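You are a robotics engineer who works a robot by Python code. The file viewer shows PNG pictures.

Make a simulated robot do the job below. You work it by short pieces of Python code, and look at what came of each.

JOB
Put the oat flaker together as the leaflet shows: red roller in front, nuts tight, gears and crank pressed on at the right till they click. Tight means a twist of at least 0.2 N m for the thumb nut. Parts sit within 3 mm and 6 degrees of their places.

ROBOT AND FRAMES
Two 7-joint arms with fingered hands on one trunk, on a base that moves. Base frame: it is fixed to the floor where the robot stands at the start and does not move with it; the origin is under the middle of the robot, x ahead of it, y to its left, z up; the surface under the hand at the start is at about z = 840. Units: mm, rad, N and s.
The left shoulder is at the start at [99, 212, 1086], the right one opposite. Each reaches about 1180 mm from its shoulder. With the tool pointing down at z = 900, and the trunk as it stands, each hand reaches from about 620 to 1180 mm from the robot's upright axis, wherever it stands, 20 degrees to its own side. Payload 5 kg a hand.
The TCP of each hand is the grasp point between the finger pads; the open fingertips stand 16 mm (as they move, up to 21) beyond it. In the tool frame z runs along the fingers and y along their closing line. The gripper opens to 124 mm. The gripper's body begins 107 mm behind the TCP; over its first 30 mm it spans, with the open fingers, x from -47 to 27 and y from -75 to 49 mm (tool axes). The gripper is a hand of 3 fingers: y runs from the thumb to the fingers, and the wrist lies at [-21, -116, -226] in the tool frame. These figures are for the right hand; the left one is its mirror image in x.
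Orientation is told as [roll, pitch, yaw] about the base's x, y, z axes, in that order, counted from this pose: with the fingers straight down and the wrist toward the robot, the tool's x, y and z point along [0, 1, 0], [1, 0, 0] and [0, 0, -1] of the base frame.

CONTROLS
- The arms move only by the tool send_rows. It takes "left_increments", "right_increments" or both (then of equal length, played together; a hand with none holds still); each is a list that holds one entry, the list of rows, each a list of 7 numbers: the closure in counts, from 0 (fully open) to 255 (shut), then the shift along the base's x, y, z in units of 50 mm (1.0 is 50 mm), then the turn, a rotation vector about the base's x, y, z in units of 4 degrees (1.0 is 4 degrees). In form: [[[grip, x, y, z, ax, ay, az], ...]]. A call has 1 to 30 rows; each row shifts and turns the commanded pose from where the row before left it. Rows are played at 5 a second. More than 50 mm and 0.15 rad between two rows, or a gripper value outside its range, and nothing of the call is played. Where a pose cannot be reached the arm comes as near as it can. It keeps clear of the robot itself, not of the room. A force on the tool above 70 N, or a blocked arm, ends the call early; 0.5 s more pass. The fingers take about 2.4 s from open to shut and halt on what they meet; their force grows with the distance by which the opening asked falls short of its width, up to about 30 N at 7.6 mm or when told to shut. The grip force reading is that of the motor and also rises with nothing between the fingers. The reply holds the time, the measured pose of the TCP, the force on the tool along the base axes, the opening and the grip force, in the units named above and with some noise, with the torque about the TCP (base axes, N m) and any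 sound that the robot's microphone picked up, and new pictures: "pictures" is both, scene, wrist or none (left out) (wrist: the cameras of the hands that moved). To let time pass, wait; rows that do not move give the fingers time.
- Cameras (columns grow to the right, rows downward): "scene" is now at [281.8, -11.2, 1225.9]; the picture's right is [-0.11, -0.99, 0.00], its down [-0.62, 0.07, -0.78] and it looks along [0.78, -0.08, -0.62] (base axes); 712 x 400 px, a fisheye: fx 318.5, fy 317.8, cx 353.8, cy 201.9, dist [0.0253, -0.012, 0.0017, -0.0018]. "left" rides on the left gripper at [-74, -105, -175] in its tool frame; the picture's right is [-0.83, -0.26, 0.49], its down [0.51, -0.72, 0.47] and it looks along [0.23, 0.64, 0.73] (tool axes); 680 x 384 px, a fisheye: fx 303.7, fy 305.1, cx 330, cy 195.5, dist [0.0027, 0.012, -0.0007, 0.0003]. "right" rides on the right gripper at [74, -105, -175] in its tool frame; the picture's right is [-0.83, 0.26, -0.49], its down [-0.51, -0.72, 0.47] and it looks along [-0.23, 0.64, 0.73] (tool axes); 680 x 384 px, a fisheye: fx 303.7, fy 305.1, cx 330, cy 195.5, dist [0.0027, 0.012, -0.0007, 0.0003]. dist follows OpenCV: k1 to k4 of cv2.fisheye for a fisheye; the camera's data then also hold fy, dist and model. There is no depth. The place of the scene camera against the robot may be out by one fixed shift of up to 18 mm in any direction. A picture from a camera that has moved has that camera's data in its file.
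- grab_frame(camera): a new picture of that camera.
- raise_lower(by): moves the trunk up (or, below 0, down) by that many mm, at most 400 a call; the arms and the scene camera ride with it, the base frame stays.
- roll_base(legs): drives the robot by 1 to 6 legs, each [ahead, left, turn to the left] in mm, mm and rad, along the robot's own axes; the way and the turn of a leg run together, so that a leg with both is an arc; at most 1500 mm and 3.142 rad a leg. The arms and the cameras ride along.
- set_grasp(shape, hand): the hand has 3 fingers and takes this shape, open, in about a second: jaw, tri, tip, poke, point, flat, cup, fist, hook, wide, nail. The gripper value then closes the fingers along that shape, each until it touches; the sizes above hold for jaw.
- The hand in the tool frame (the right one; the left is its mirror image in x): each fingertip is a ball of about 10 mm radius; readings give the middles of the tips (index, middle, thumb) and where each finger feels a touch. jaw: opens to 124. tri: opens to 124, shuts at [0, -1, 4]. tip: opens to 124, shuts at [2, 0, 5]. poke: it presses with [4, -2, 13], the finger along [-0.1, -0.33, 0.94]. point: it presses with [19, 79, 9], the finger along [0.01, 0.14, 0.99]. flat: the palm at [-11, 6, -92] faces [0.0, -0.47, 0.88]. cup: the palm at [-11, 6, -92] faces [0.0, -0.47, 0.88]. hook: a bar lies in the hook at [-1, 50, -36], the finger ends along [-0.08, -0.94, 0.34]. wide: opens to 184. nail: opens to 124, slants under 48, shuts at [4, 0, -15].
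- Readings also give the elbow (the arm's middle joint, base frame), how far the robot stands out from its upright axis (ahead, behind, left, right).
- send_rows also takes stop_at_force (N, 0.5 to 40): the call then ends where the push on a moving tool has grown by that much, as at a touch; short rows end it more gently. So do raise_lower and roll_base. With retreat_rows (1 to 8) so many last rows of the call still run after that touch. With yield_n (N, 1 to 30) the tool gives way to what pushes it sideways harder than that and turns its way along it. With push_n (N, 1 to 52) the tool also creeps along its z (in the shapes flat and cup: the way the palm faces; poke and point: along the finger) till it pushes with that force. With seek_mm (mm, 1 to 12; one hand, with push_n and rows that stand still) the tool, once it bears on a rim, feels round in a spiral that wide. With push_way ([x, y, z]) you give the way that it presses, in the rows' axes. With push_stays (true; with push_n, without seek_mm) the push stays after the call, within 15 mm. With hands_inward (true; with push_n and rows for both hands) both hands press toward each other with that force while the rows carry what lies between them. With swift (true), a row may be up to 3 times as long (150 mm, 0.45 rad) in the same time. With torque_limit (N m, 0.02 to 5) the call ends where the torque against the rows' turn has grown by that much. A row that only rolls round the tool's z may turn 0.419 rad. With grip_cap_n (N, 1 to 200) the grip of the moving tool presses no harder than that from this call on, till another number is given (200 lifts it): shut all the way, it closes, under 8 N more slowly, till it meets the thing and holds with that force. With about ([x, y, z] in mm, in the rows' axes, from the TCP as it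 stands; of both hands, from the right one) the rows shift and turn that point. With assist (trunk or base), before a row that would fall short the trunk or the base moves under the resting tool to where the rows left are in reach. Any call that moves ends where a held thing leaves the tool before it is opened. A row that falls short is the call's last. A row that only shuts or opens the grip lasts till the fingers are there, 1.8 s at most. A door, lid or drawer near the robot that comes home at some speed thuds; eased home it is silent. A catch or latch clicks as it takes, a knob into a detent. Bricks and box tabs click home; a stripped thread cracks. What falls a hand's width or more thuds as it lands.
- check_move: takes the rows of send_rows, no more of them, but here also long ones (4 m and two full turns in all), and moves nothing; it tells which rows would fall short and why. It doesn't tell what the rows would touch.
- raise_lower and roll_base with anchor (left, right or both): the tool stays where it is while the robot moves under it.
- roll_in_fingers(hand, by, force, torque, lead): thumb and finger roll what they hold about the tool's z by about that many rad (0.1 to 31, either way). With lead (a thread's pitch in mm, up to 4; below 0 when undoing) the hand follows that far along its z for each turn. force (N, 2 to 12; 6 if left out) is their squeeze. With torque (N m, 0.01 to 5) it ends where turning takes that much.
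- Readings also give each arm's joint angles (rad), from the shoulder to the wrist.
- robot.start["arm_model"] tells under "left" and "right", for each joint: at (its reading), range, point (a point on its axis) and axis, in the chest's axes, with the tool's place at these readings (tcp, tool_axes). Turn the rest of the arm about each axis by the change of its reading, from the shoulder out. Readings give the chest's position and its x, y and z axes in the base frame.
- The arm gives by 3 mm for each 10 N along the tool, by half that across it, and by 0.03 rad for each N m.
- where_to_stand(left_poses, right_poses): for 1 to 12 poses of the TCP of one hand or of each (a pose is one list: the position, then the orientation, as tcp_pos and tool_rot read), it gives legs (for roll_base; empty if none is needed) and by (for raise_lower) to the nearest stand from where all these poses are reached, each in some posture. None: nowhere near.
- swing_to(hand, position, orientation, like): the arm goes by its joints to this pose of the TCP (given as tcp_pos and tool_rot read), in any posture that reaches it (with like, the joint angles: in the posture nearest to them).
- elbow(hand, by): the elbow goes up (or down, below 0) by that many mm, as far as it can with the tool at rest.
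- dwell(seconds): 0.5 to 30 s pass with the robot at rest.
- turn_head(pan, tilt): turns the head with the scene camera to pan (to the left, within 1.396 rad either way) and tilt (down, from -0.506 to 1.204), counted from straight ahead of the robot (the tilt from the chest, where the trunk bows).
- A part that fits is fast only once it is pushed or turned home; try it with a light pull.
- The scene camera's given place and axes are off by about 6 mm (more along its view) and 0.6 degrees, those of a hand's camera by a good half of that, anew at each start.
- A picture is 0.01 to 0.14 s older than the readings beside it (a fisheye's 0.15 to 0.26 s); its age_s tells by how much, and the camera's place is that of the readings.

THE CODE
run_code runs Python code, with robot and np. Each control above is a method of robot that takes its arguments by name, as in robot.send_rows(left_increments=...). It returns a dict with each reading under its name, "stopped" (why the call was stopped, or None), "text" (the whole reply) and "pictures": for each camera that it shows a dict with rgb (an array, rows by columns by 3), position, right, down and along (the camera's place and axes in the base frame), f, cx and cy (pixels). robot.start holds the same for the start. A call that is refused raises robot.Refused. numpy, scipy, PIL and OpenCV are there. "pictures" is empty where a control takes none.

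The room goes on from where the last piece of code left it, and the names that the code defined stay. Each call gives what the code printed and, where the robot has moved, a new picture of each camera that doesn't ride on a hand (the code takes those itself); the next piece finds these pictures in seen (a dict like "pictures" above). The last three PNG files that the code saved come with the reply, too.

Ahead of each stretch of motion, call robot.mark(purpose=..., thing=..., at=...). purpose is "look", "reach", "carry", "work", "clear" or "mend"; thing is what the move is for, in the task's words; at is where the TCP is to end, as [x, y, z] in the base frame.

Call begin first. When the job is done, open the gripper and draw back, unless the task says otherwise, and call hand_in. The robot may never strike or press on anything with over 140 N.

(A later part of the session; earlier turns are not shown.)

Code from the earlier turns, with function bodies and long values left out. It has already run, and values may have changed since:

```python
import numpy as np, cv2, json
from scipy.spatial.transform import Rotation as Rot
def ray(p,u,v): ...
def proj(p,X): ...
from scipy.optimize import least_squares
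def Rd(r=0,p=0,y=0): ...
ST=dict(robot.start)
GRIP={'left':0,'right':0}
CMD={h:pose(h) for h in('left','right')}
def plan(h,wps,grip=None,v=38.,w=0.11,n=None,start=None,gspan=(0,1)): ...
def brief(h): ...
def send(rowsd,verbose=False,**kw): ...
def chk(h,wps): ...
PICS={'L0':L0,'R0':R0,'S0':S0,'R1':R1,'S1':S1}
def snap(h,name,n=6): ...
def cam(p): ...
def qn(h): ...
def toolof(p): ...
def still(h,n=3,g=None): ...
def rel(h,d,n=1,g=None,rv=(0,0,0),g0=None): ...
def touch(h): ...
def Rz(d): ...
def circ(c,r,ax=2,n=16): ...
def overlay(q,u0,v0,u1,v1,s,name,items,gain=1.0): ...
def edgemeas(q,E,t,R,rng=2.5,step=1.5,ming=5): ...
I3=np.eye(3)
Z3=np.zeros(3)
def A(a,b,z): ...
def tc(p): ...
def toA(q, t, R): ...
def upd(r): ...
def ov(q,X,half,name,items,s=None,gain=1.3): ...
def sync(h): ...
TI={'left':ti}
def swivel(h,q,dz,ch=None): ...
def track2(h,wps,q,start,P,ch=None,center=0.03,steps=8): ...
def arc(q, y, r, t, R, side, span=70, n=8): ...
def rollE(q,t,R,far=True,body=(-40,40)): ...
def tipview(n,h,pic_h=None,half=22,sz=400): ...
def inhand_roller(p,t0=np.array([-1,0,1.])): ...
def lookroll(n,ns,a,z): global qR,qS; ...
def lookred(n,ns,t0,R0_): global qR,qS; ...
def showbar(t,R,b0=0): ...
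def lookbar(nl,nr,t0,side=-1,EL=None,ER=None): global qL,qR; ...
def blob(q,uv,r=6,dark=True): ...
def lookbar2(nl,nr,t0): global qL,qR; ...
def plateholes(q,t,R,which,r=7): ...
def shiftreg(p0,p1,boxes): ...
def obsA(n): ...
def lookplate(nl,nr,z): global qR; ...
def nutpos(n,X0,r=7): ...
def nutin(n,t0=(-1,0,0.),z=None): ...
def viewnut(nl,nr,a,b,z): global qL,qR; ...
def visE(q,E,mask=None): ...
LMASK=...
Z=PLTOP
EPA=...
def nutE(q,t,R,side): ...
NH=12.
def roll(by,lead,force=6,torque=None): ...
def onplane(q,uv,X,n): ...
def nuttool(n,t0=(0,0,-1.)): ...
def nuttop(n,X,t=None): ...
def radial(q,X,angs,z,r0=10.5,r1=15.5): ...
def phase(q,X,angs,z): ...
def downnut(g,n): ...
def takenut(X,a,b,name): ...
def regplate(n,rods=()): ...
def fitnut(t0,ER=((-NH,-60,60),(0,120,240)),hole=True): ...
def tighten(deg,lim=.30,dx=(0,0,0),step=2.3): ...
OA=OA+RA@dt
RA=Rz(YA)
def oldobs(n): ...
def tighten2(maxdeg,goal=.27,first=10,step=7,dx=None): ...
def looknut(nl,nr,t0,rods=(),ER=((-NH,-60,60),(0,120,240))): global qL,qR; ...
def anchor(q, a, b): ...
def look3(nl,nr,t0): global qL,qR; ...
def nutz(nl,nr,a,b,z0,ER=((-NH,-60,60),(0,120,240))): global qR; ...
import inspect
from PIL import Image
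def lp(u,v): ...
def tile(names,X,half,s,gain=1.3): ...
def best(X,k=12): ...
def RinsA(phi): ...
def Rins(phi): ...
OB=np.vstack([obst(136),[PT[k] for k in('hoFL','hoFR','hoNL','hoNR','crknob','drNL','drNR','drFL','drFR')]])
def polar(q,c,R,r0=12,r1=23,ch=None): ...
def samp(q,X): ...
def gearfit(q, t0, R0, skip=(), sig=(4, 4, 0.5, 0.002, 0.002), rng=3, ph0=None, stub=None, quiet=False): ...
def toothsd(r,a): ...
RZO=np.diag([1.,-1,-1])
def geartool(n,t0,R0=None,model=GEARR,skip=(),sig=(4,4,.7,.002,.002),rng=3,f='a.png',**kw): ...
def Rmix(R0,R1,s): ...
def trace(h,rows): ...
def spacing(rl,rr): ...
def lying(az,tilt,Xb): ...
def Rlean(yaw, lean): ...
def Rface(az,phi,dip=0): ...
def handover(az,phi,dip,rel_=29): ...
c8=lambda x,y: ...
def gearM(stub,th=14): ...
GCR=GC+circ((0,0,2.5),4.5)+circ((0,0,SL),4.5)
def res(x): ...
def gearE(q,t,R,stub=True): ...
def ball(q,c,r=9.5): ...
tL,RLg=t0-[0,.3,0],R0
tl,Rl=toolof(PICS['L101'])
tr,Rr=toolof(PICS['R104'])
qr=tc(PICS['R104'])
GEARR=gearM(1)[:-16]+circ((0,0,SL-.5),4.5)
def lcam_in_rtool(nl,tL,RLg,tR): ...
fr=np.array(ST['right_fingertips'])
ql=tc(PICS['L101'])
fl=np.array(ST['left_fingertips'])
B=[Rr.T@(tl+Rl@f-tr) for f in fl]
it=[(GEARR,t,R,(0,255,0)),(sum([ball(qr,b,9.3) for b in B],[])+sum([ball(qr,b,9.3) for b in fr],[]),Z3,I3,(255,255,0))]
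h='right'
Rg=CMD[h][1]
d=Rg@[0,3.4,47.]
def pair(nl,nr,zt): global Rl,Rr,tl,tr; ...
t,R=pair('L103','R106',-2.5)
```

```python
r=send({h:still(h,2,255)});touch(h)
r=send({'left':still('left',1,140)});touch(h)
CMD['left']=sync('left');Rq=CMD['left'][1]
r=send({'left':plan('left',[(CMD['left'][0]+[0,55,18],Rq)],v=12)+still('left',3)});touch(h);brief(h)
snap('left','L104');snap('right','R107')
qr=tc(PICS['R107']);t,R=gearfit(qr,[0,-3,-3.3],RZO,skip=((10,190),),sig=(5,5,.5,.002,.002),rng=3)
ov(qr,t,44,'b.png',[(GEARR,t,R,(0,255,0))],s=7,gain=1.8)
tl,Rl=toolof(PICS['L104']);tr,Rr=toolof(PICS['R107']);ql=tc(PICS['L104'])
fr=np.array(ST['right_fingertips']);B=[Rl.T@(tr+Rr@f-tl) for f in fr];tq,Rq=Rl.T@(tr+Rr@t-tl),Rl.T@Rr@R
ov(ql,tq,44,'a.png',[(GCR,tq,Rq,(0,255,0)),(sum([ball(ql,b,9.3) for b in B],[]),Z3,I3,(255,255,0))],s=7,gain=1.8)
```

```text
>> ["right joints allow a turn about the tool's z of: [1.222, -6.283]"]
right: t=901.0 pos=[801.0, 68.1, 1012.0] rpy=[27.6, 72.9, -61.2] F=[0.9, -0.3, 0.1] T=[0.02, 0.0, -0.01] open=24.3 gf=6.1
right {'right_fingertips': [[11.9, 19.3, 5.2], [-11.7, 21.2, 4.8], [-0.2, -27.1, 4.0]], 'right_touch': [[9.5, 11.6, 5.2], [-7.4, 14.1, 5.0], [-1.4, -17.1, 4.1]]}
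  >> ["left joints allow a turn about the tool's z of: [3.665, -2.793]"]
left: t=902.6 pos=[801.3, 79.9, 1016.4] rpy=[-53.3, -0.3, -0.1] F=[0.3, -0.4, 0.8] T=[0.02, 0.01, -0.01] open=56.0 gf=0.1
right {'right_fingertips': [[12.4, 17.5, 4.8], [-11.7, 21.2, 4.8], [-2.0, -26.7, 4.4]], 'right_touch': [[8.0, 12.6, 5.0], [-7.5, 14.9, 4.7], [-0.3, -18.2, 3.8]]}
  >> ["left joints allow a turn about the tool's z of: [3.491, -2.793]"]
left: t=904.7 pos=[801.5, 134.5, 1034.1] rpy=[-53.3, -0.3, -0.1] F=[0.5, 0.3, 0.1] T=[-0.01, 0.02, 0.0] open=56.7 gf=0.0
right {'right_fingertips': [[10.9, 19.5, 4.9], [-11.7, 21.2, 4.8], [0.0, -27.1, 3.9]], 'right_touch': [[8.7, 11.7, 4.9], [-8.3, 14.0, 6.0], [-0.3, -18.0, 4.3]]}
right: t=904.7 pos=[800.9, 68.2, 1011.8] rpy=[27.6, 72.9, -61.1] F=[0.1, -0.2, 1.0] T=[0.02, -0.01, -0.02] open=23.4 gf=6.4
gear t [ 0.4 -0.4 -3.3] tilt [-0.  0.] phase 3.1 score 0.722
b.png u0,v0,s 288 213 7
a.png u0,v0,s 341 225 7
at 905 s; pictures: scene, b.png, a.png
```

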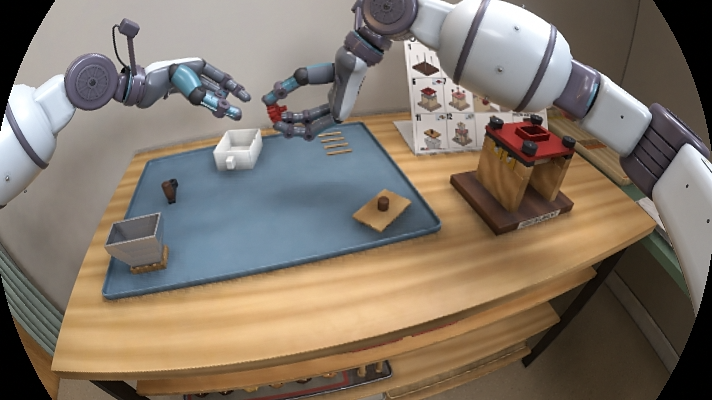

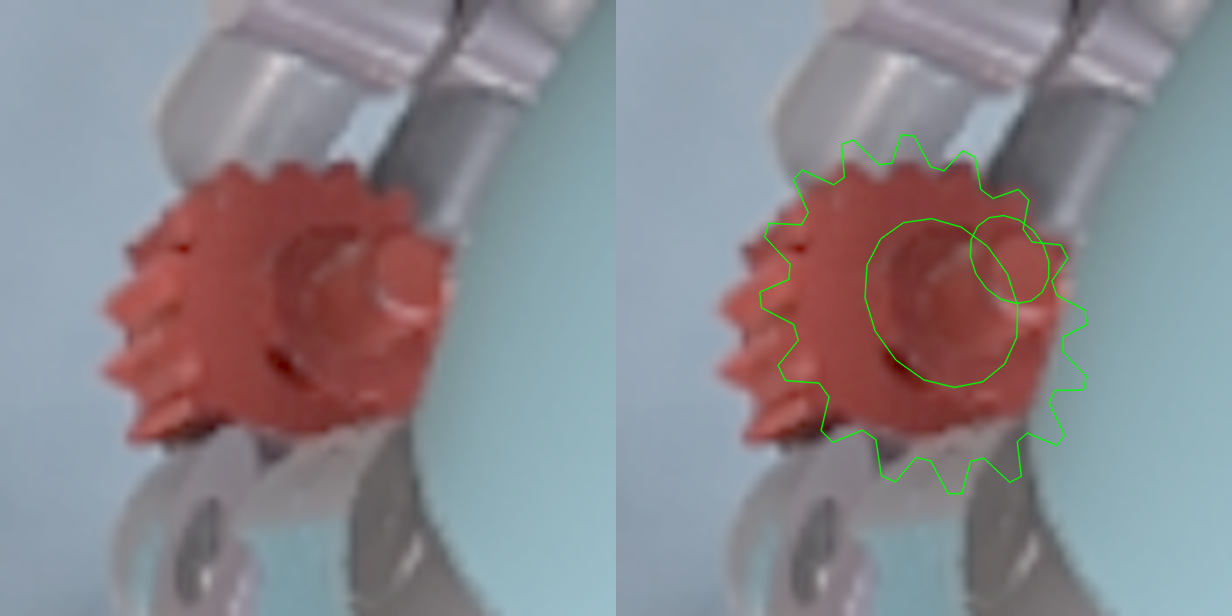

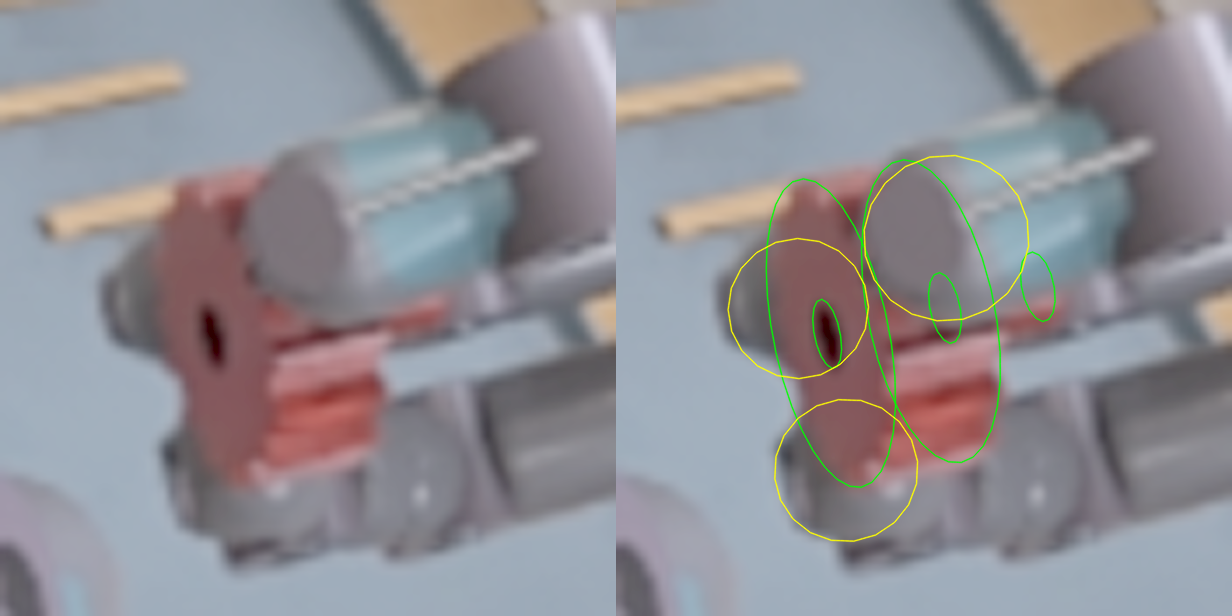

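```python
def gearF(stub,th=13.6,sl=15.6):
    O=gearM(0)[:64];E=O+[(a-[0,0,th],b-[0,0,th]) for a,b in O]
    return E+(circ((0,0,2.5),9,n=24)+circ((0,0,sl),4.3) if stub else circ((0,0,0),3))
# check the model on the upright gear first
q=tc(PICS['R99']);t9,R9=gearfit(q,[0,0,1.3],RZO,skip=((30,170),),sig=(4,4,.7,.002,.002))
ov(q,t9,40,'a.png',[(gearF(1),t9,R9,(0,255,0))],s=9,gain=1.7)
im=qr['rgb'][222:292,296:366].astype(float);im=cv2.resize(im,None,fx=16,fy=16,interpolation=cv2.INTER_CUBIC);im=np.clip((im-25)*2.6,0,255).astype(np.uint8);Image.fromarray(im).save('b.png')
```

```text
gear t [-0.2  0.   1.3] tilt [-0. -0.] phase 8.8 score 0.889
a.png u0,v0,s 290 219 9
at 905 s; pictures: a.png, b.png
```

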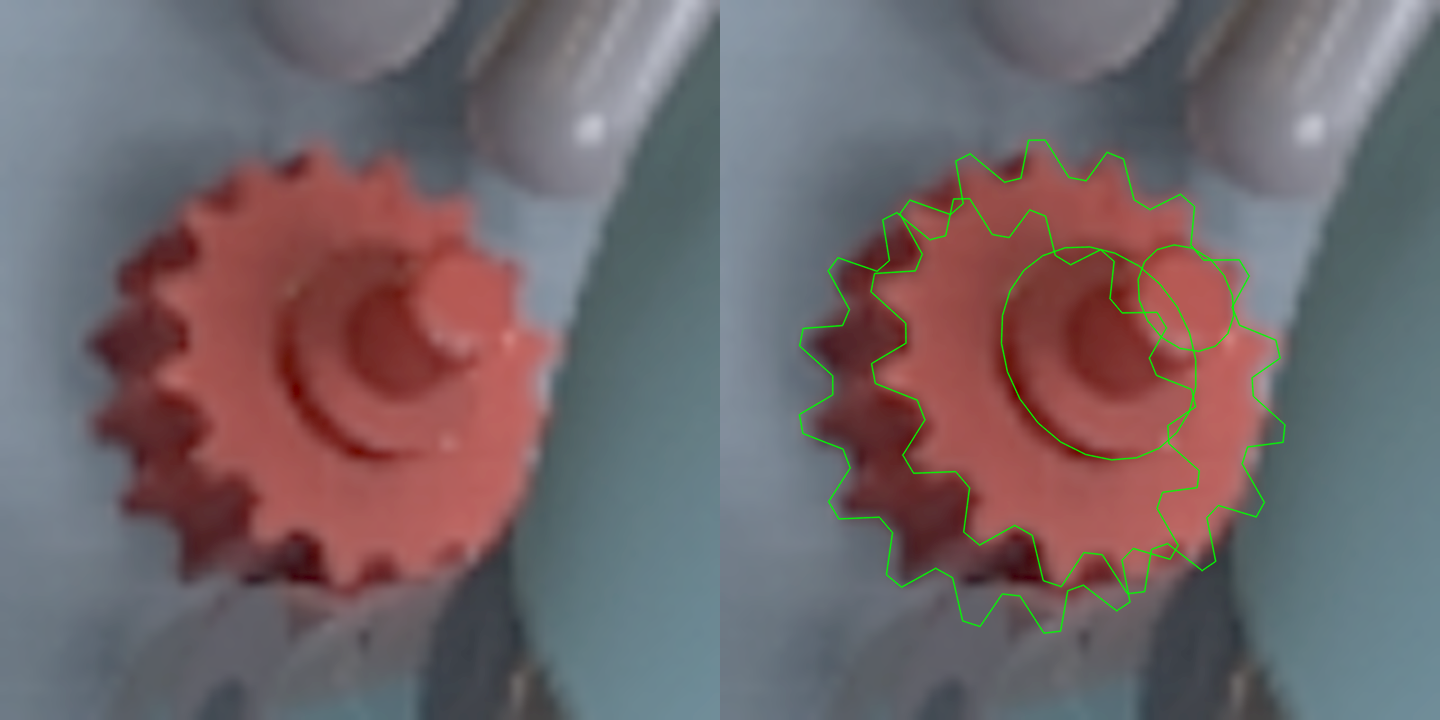

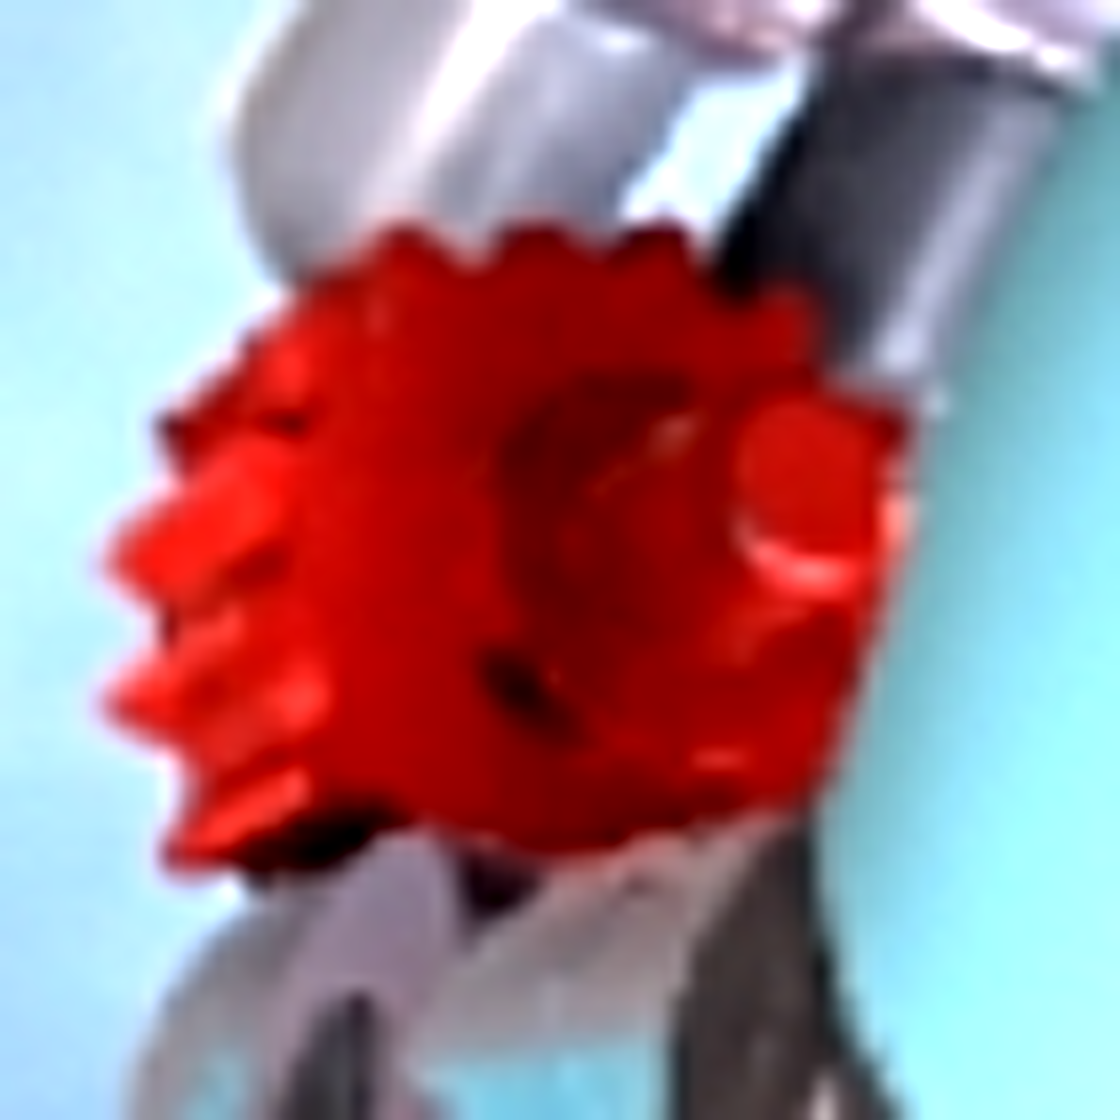

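```python
def outline(ro=19.3,ri=16.1):
    return np.array([[r*np.cos(np.radians(k*22.5+da)),r*np.sin(np.radians(k*22.5+da)),0] for k in range(16) for da,r in((-8.3,ri),(-2.2,ro),(2.2,ro),(8.3,ri))])
def rendergear(q,t,R,box,ro=19.3,th=13.6,stub=True,S=6,blur=.65,face=False):
    u0,v0,u1,v1=box;im=np.zeros(((v1-v0)*S,(u1-u0)*S),np.uint8);O=outline(ro)
    P=lambda X:np.round(((proj(q,t+X@R.T)-[u0,v0]+.5)*S-.5)*16).astype(np.int32)
    a=P(O);b=P(O-[0,0,th])
    if not face:
        cv2.fillPoly(im,[b],255,8,4)
        for i in range(64):cv2.fillConvexPoly(im,np.array([a[i],a[(i+1)%64],b[(i+1)%64],b[i]]),255,8,4)
    cv2.fillPoly(im,[a],255,8,4)
    if stub:
        an=np.linspace(0,2*np.pi,17)[:-1];c=np.c_[4.4*np.cos(an),4.4*np.sin(an),0*an];cv2.fillConvexPoly(im,cv2.convexHull(np.vstack([P(c),P(c+[0,0,15.3])])),255,8,4)
    im=cv2.GaussianBlur(im.astype(np.float32)/255,(0,0),blur*S);return cv2.resize(im,(u1-u0,v1-v0),interpolation=cv2.INTER_AREA)
def redness(q,box):
    u0,v0,u1,v1=box;c=q['rgb'][v0:v1,u0:u1].astype(float);x=(c[...,0]-(c[...,1]+c[...,2])/2)/(c.sum(-1)+20);return np.clip((x+.02)/.24,0,1)
def silfit(q,t0,R0_,box,hide,obs,sig=(4,4,1,.08,.08,.3),pts=(),free=False,ro=19.3,th=13.6,stub=True,f=None):
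    u0,v0,u1,v1=box;m=np.ones(obs.shape,np.uint8)
    for P in hide:cv2.fillPoly(m,[np.round(np.array(P)-[u0,v0]).astype(np.int32)],0)
    m=m>0;sig=np.array(sig,float);sc=np.array([1,1,1,.05,.05,.05,1,1])
    def mk(x):return np.array(t0)+R0_@x[:3],R0_@Rot.from_rotvec([x[3],x[4],0]).as_matrix()@Rz(np.degrees(x[5]))
    def fun(y):
        x=(y-10)*sc;t,R=mk(x);im=rendergear(q,t,R,box,ro+x[6],th+x[7],stub)
        return np.r_[((im-obs)[m])/.35,x[:6]/sig,x[6:]/(2. if free else .02),*[(proj(q,t+R@np.array(p,float))-uv)/.3 for p,uv in pts]]
    best=None
    for ph in np.radians([-7.5,0,7.5]):
        y=np.full(8,10.);y[5]+=ph/.05;s=least_squares(fun,y,diff_step=.02,max_nfev=25)
        if best is None or s.cost<best.cost:best=s
    x=(best.x-10)*sc;t,R=mk(x);sd=np.sqrt(np.diag(np.linalg.inv(best.jac.T@best.jac)))*sc
    print('sil t',t.round(1),'axis',R[:,2].round(3),'ro,th',round(ro+x[6],2),round(th+x[7],2),'cost',round(best.cost),'sd',sd[:3].round(1),np.degrees(sd[3:6]).round(1))
    if f:
        im=rendergear(q,t,R,box,ro+x[6],th+x[7],stub);Image.fromarray(cv2.resize((np.hstack([obs*(.4+.6*m),.5+(im-obs)*m/2])*255).astype(np.uint8),None,fx=6,fy=6,interpolation=cv2.INTER_NEAREST)).save(f)
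    return t,R
box=(292,222,362,296);q=tc(PICS['R99'])
t9,R9=silfit(q,t9,R9,box,[[(346,252),(365,250),(365,300),(305,300),(308,281),(338,279),(345,270)]],redness(q,box),sig=(4,4,.3,.08,.08,.3),pts=[((0,0,15.6),(341.4,251.5))],free=True,f='c.png')
HIDE=[[(350,246),(365,246),(365,300),(308,300),(311,274),(322,271),(345,268)]]
tR,RR_=silfit(qr,[-.8,-2.5,-3.3],RZO@Rz(-5),box,HIDE,redness(qr,box),sig=(4,4,1.5,.08,.08,.3),pts=[((0,0,15.6),(346.0,251.4))],ro=19.0,f='a.png')
ov(qr,tR,40,'b.png',[(gearF(1),tR,RR_,(0,255,0))],s=8,gain=1.8)
```

```text
sil t [-0.2  0.3  1. ] axis [ 0.001 -0.019 -1.   ] ro,th 18.65 13.46 cost 30 sd [0.1 0.1 0.1] [0.5 0.5 0.3]
sil t [-0.4 -2.3 -5.8] axis [ 0.027 -0.036 -0.999] ro,th 18.99 13.6 cost 66 sd [0.1 0.1 0.2] [0.4 0.5 0.3]
b.png u0,v0,s 294 218 8
at 905 s; pictures: c.png, a.png, b.png
```

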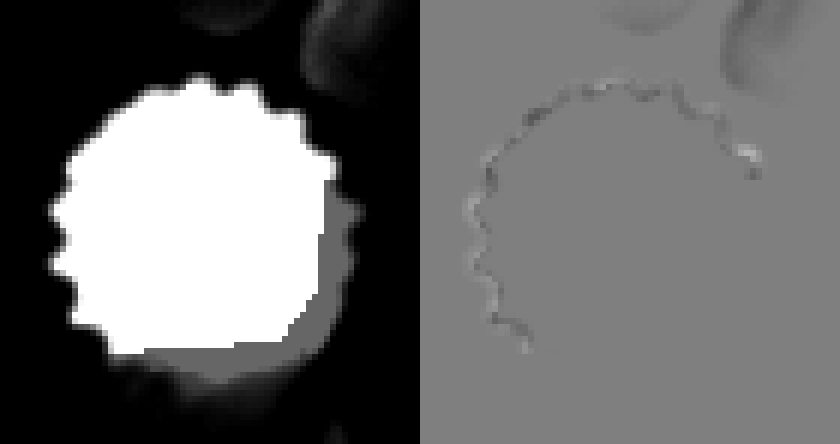

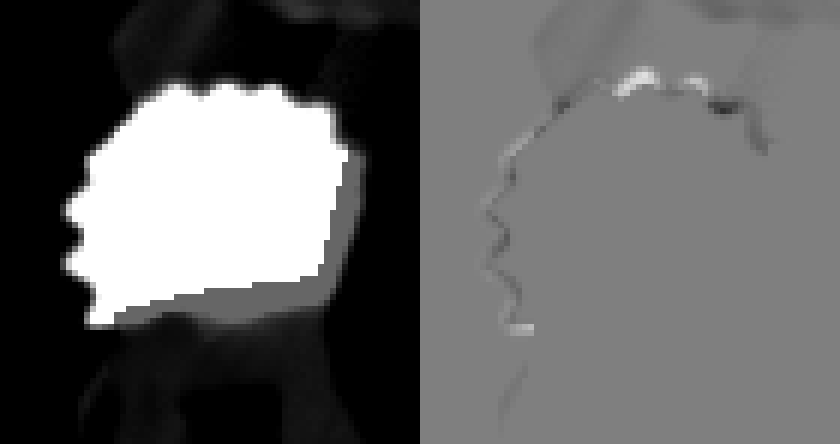

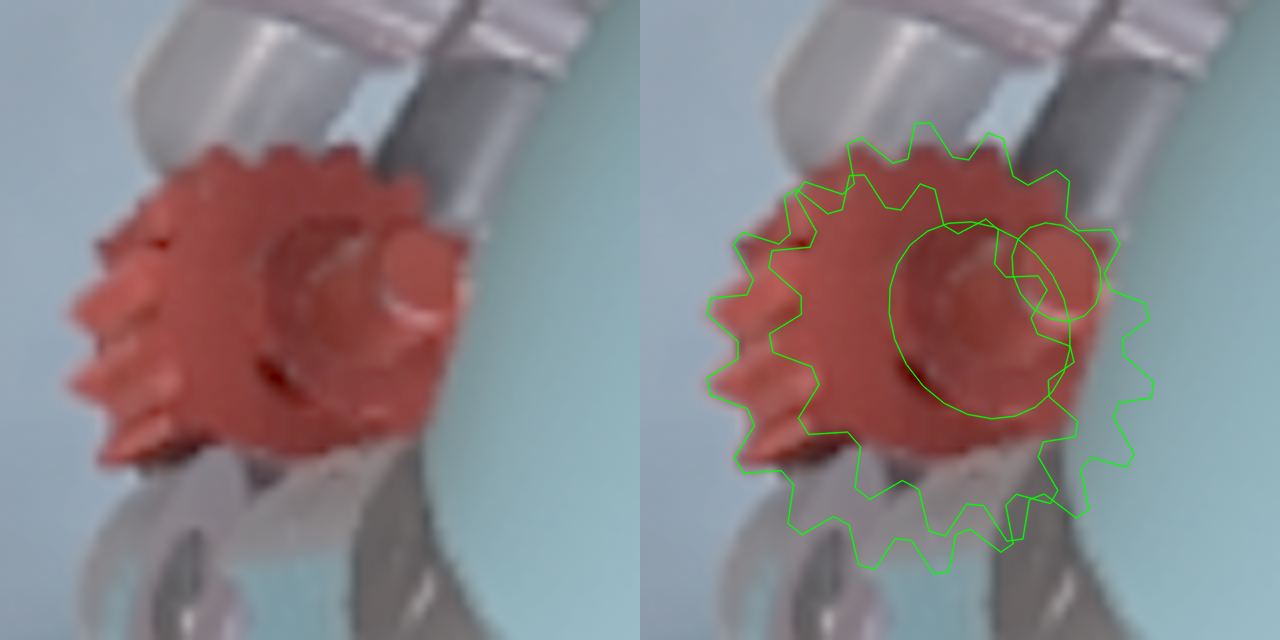

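```python
HIDE=[[(350,246),(365,246),(365,300),(308,300),(311,274),(322,271),(345,268)],[(318,225),(346,225),(346,243),(318,241)]]
tR,RR_=silfit(qr,tR*[1,1,0]+[0,0,-4],RZO@Rz(-5),box,HIDE,redness(qr,box),sig=(4,4,.5,.08,.08,.3),pts=[((0,0,15.6),(346.0,251.4))],ro=18.7,th=13.5,f='a.png')
ov(qr,tR,40,'b.png',[(gearF(1),tR,RR_,(0,255,0))],s=8,gain=1.8)
tq,Rq=Rl.T@(tr+Rr@tR-tl),Rl.T@Rr@RR_
uv=blob(ql,(370.6,272.6),3);d=ray(ql,*uv);Xb=tq-Rq[:,2]*13.5;k=(Xb-ql['position'])@d;sh=ql['position']+d*k-Xb;print('shift in right tool',(Rr.T@Rl@sh).round(1))
ov(ql,tq,36,'c.png',[(gearF(1),tq+sh,Rq,(0,255,0)),(sum([ball(ql,b+sh,9.3) for b in B],[]),Z3,I3,(255,255,0))],s=9,gain=1.8)
```

```text
sil t [-0.5 -1.8 -5.1] axis [ 0.008 -0.035 -0.999] ro,th 18.7 13.5 cost 30 sd [0.1 0.1 0.2] [0.6 0.5 0.5]
b.png u0,v0,s 294 218 8
shift in right tool [0.5 0.6 1.8]
c.png u0,v0,s 352 233 9
at 905 s; pictures: a.png, b.png, c.png
```

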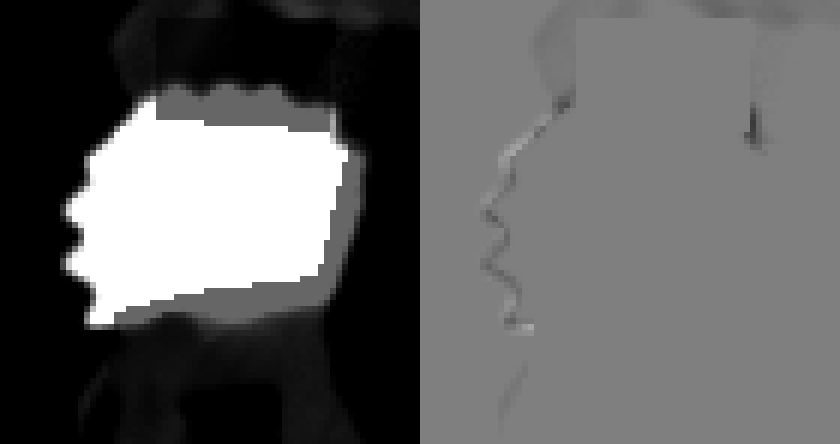

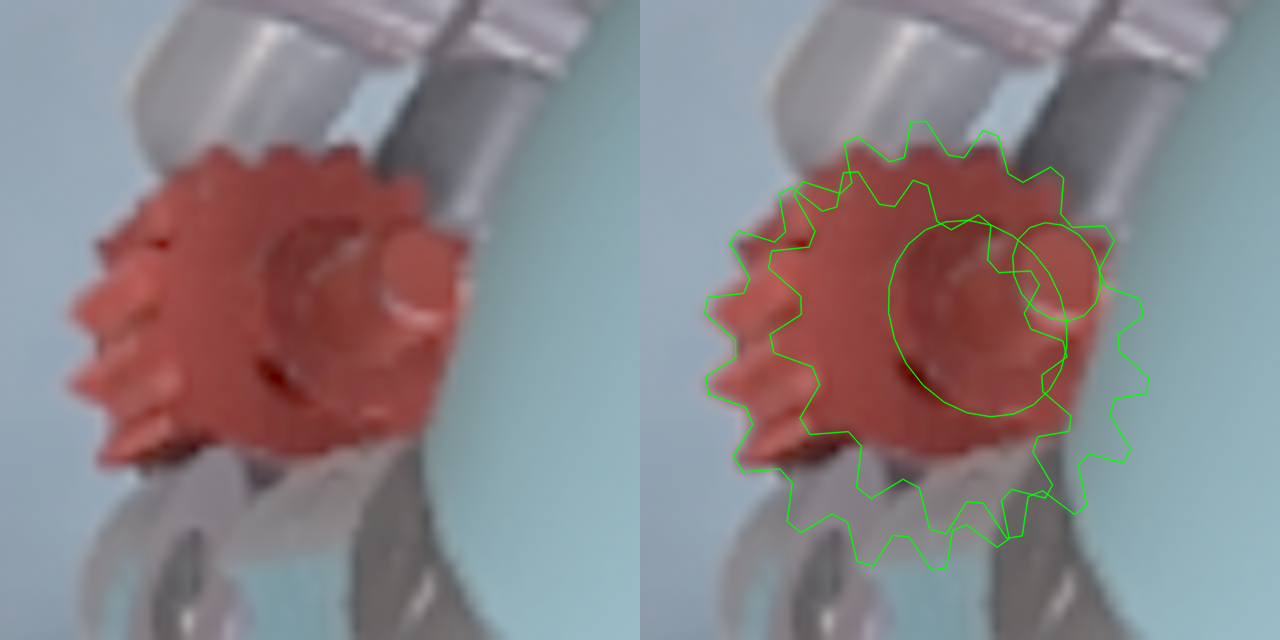

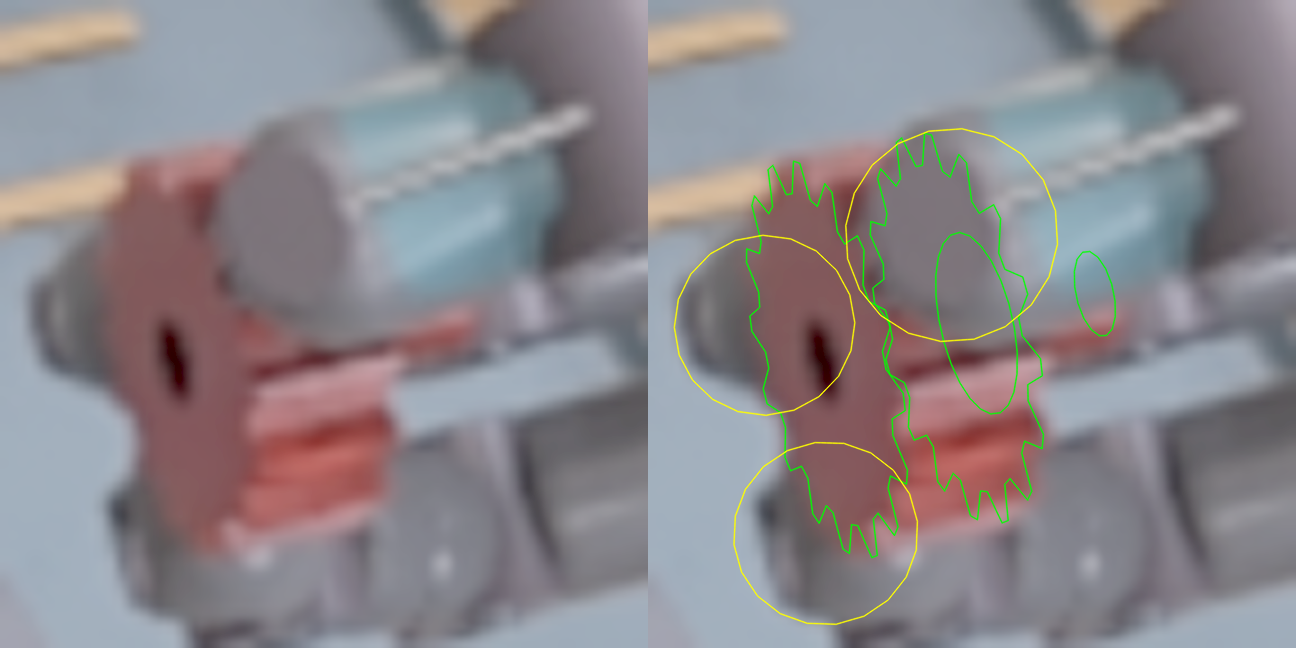

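```python
TI[h]=np.array([-.5,-1.9,-5.2]);nG=np.array([.008,-.028,-1.]);nG/=np.linalg.norm(nG)
def align(R,nG):
    # turn R a little so that the gear's outward axis points along -b
    a=R@nG;b=-RA[:,1];v=np.cross(a,b);return Rot.from_rotvec(v/np.linalg.norm(v)*np.arcsin(np.linalg.norm(v))).as_matrix()@R
RI=align(Rins(22),nG)
robot.mark(purpose='carry',thing='red gear',at=A(-17.8,-105,92).round().tolist())
r=upd(robot.set_grasp(shape='poke',hand='left'));GRIP['left']=0;touch(h)
CMD['left']=sync('left');CMD[h]=sync(h)
tg=A(-17.8,-113,91.8)-RI@TI[h]
wpr=[([775,-50,1062],Rface(92,14,20)),([735,-330,1080],Rface(96,22,25)),(A(-18,-140,175),Rface(101,22,10)),(A(-18,-132,105),RI),(tg,RI)]
RL=Rd(0,0,7)
wpl=[([760,60,1075],Rlean(3,30)),(A(-38,40,190),RL),(A(-37,-4,148),RL)]
q=track2('right',wpr,qn('right'),CMD['right'],OB);q=track2('left',wpl,qn('left'),CMD['left'],OB)
rr=plan('right',wpr,v=22,w=.07);rl=plan('left',wpl,n=len(rr)-10);rl=still('left',len(rr)-len(rl))+rl
sp=spacing(rl,rr);print(len(rr),sp)
assert min(sp)>60
r=send({'left':rl+still('left',3),'right':rr+still('right',3)});touch('right')
snap('left','L105');snap('right','R108')
Image.fromarray(np.vstack([PICS['L105']['rgb'],PICS['R108']['rgb']])).resize((1360,1536),Image.LANCZOS).save('a.png')
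```

```text
right {'right_fingertips': [[10.9, 19.5, 4.9], [-11.7, 21.2, 4.8], [0.0, -27.1, 3.9]], 'right_touch': [[9.0, 12.6, 5.8], [-8.2, 13.6, 5.4], [-1.3, -17.4, 4.3]]}
[ 775.  -50. 1062.] [ 34.  66. -52.] [ 2.22  0.83 -1.28  1.73  1.89 -1.32  2.31] err 0.0 cam 108 el [ 448. -540. 1107.] clear 82 208
[ 735. -330. 1080.] [ 39.  57. -40.] [ 2.2   1.2  -1.19  1.64  1.99 -1.53  1.74] err 0.0 cam 108 el [ 305. -644. 1101.] clear 88 214
[ 735. -528. 1041.] [ 65.  66. -12.] [ 2.07  1.23 -1.16  1.13  2.23 -1.74  1.21] err 0.0 cam 108 el [ 289. -651. 1078.] clear 95 231
[ 733. -520.  971.] [94. 68. 15.] [ 1.86  1.22 -1.12  1.09  2.42 -1.68  1.12] err 0.0 cam 108 el [ 287. -650. 1040.] clear 144 185
[ 730. -496.  956.] [94. 68. 15.] [ 1.77  1.23 -1.04  1.17  2.4  -1.63  1.15] err 0.0 cam 108 el [ 277. -652. 1027.] clear 119 179
[ 760.   60. 1075.] [-30.   0.   3.] [ 2.37  0.88 -1.4   1.98  1.33 -1.14  1.42] err 0.0 cam 108 el [ 426.  558. 1150.] clear 168 410
[ 680. -355. 1056.] [0. 0. 7.] [ 2.57 -0.18 -1.54  1.39  1.29 -1.67  1.66] err 0.0 cam 108 el [ 532.   93. 1256.] clear 127 312
[ 690. -398. 1014.] [0. 0. 7.] [ 2.52 -0.27 -1.59  1.28  1.26 -1.62  1.65] err 0.0 cam 108 el [ 527.   49. 1231.] clear 95 314
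35 [116, 130, 150, 172, 193, 214, 234, 255, 275, 296, 314, 325, 331, 336, 341, 341, 342, 340, 336, 329, 325, 322, 321, 319, 316, 310, 301, 288, 268, 245, 226, 212, 190, 161, 149]
DEV left [ 0.1  2.5 -1. ] 0.008
DEV right [ 0.3  0.2 -3.8] 0.006
  >> ["left joints allow a turn about the tool's z of: [4.014, -2.269]", "right joints allow a turn about the tool's z of: [1.396, -3.665]"]
DEV left [-0.1  3.8 -0.9] 0.003
DEV right [ 2.7 -0.  -0.2] 0.008
  >> ["left joints allow a turn about the tool's z of: [2.618, -0.524]", "right joints allow a turn about the tool's z of: [0.698, -2.618]"]
left: t=915.7 pos=[689.4, -394.4, 1012.7] rpy=[-0.1, 0.1, 7.0] F=[0.1, 0.0, -0.3] T=[-0.03, 0.03, 0.01] open=0.2 gf=0.0
right: t=915.7 pos=[732.3, -496.1, 955.8] rpy=[95.2, 68.1, 15.9] F=[0.5, 0.0, 0.5] T=[0.02, -0.01, -0.02] open=24.7 gf=6.2
right {'right_fingertips': [[11.9, 19.3, 4.6], [-11.9, 21.6, 5.6], [0.8, -26.6, 2.7]], 'right_touch': [[7.3, 13.2, 5.1], [-7.9, 13.6, 3.7], [-0.1, -18.7, 3.5]]}
at 916 s; pictures: scene, a.png
```

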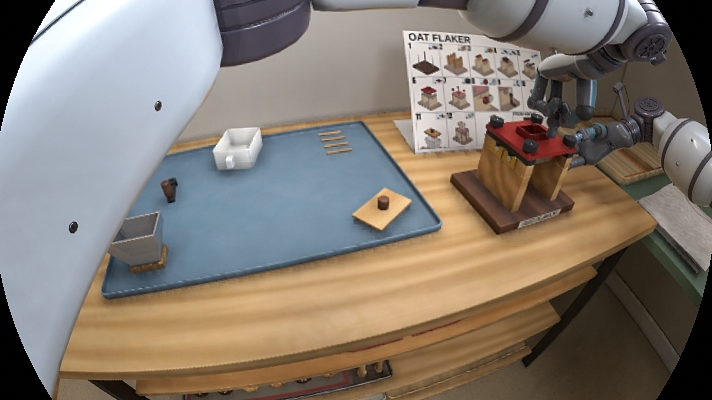

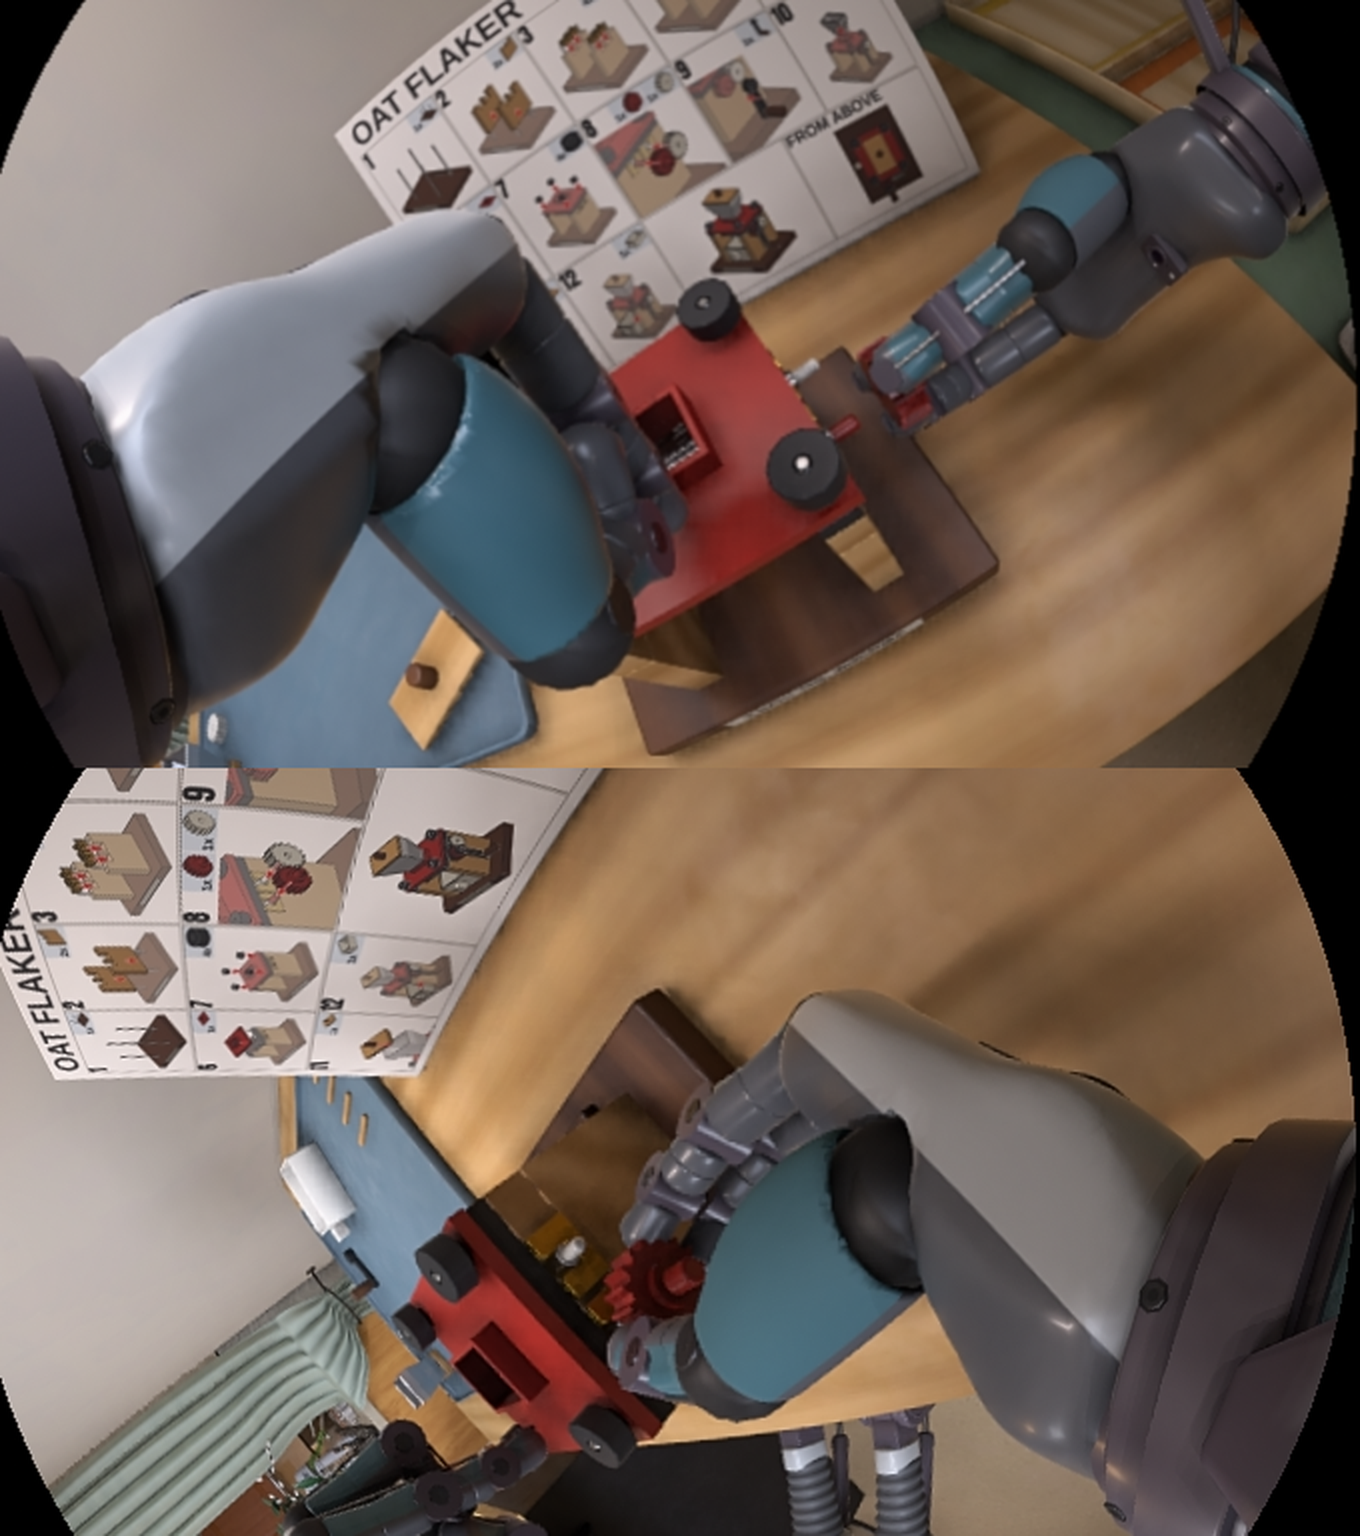

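```python
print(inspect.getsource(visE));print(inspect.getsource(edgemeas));print(type(LMASK),LMASK if not hasattr(LMASK,'shape') or LMASK.size<100 else LMASK.shape);print(EPA);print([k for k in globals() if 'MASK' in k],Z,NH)
from_box=lambda a0,a1,b0,b1,z0,z1:[((a,b0,z),(a,b1,z)) for a in(a0,a1) for z in(z0,z1)]+[((a0,b,z),(a1,b,z)) for b in(b0,b1) for z in(z0,z1)]+[((a,b,z0),(a,b,z1)) for a in(a0,a1) for b in(b0,b1)]
def rectz(a,b,z):return [((-a,-b,z),(a,-b,z)),((a,-b,z),(a,b,z)),((a,b,z),(-a,b,z)),((-a,b,z),(-a,-b,z))]
ASM=from_box(-59.8,59.8,-68.3,68.3,111.7,119.7)+rectz(18.8,28.3,132.7)+rectz(16,25.7,132.7)+rectz(83.7,108.7,0)+from_box(-60,60,-65,-47,0,98)
for a in(-46,46):
    for b in(-56,56):ASM+=circ((a,b,136.2),12.8)
SH=[]
for a in(-17.8,17.8):SH+=circ((a,-83.5,91.8),4,ax=1)+circ((a,-68,91.8),4,ax=1)
ASM=[(np.array(a,float),np.array(b,float)) for a,b in ASM]
for n,f,bx in(('L105','a.png',(290,120,520,350)),('R108','b.png',(180,100,410,360))):
    overlay(toA(cam(n),OA+[0,0,2],RA),*bx,5,f,[(ASM,Z3,I3,(0,255,0)),(SH,Z3,I3,(255,255,0))],1.9)
```

```text
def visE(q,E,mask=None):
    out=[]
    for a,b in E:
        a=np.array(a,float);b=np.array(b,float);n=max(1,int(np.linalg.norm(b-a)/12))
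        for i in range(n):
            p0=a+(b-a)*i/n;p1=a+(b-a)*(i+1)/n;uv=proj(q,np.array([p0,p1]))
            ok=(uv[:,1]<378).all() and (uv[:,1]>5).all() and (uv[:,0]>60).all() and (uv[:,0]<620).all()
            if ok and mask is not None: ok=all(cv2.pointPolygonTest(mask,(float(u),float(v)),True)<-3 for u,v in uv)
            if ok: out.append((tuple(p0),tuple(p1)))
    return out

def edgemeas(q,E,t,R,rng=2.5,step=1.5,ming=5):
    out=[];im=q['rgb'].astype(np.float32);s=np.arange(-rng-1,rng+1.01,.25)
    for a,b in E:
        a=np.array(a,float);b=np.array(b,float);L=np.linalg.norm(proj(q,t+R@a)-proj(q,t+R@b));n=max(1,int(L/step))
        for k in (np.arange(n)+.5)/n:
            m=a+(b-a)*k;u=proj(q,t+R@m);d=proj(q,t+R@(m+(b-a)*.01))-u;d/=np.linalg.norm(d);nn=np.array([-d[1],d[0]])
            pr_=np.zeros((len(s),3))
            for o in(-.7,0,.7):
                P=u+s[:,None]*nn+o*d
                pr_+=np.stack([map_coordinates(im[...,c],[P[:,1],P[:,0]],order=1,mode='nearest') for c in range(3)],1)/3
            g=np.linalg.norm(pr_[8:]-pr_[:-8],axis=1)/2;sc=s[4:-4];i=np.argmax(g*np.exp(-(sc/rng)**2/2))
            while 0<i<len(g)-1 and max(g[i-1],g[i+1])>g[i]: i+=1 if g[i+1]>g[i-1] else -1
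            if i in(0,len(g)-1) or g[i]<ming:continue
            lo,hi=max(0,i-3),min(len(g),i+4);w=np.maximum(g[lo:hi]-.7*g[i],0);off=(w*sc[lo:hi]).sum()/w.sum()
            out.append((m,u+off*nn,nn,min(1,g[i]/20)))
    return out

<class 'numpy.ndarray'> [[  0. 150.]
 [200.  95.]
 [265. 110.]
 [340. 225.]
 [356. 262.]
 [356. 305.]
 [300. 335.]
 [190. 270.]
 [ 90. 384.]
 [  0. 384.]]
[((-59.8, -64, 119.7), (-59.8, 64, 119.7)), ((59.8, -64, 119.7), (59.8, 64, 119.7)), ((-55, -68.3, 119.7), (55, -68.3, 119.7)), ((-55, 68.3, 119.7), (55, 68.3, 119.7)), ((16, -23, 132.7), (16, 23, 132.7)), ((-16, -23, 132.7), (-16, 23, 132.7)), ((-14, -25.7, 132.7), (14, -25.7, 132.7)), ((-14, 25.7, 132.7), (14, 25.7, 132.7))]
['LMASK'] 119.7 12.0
at 916 s; pictures: a.png, b.png
```

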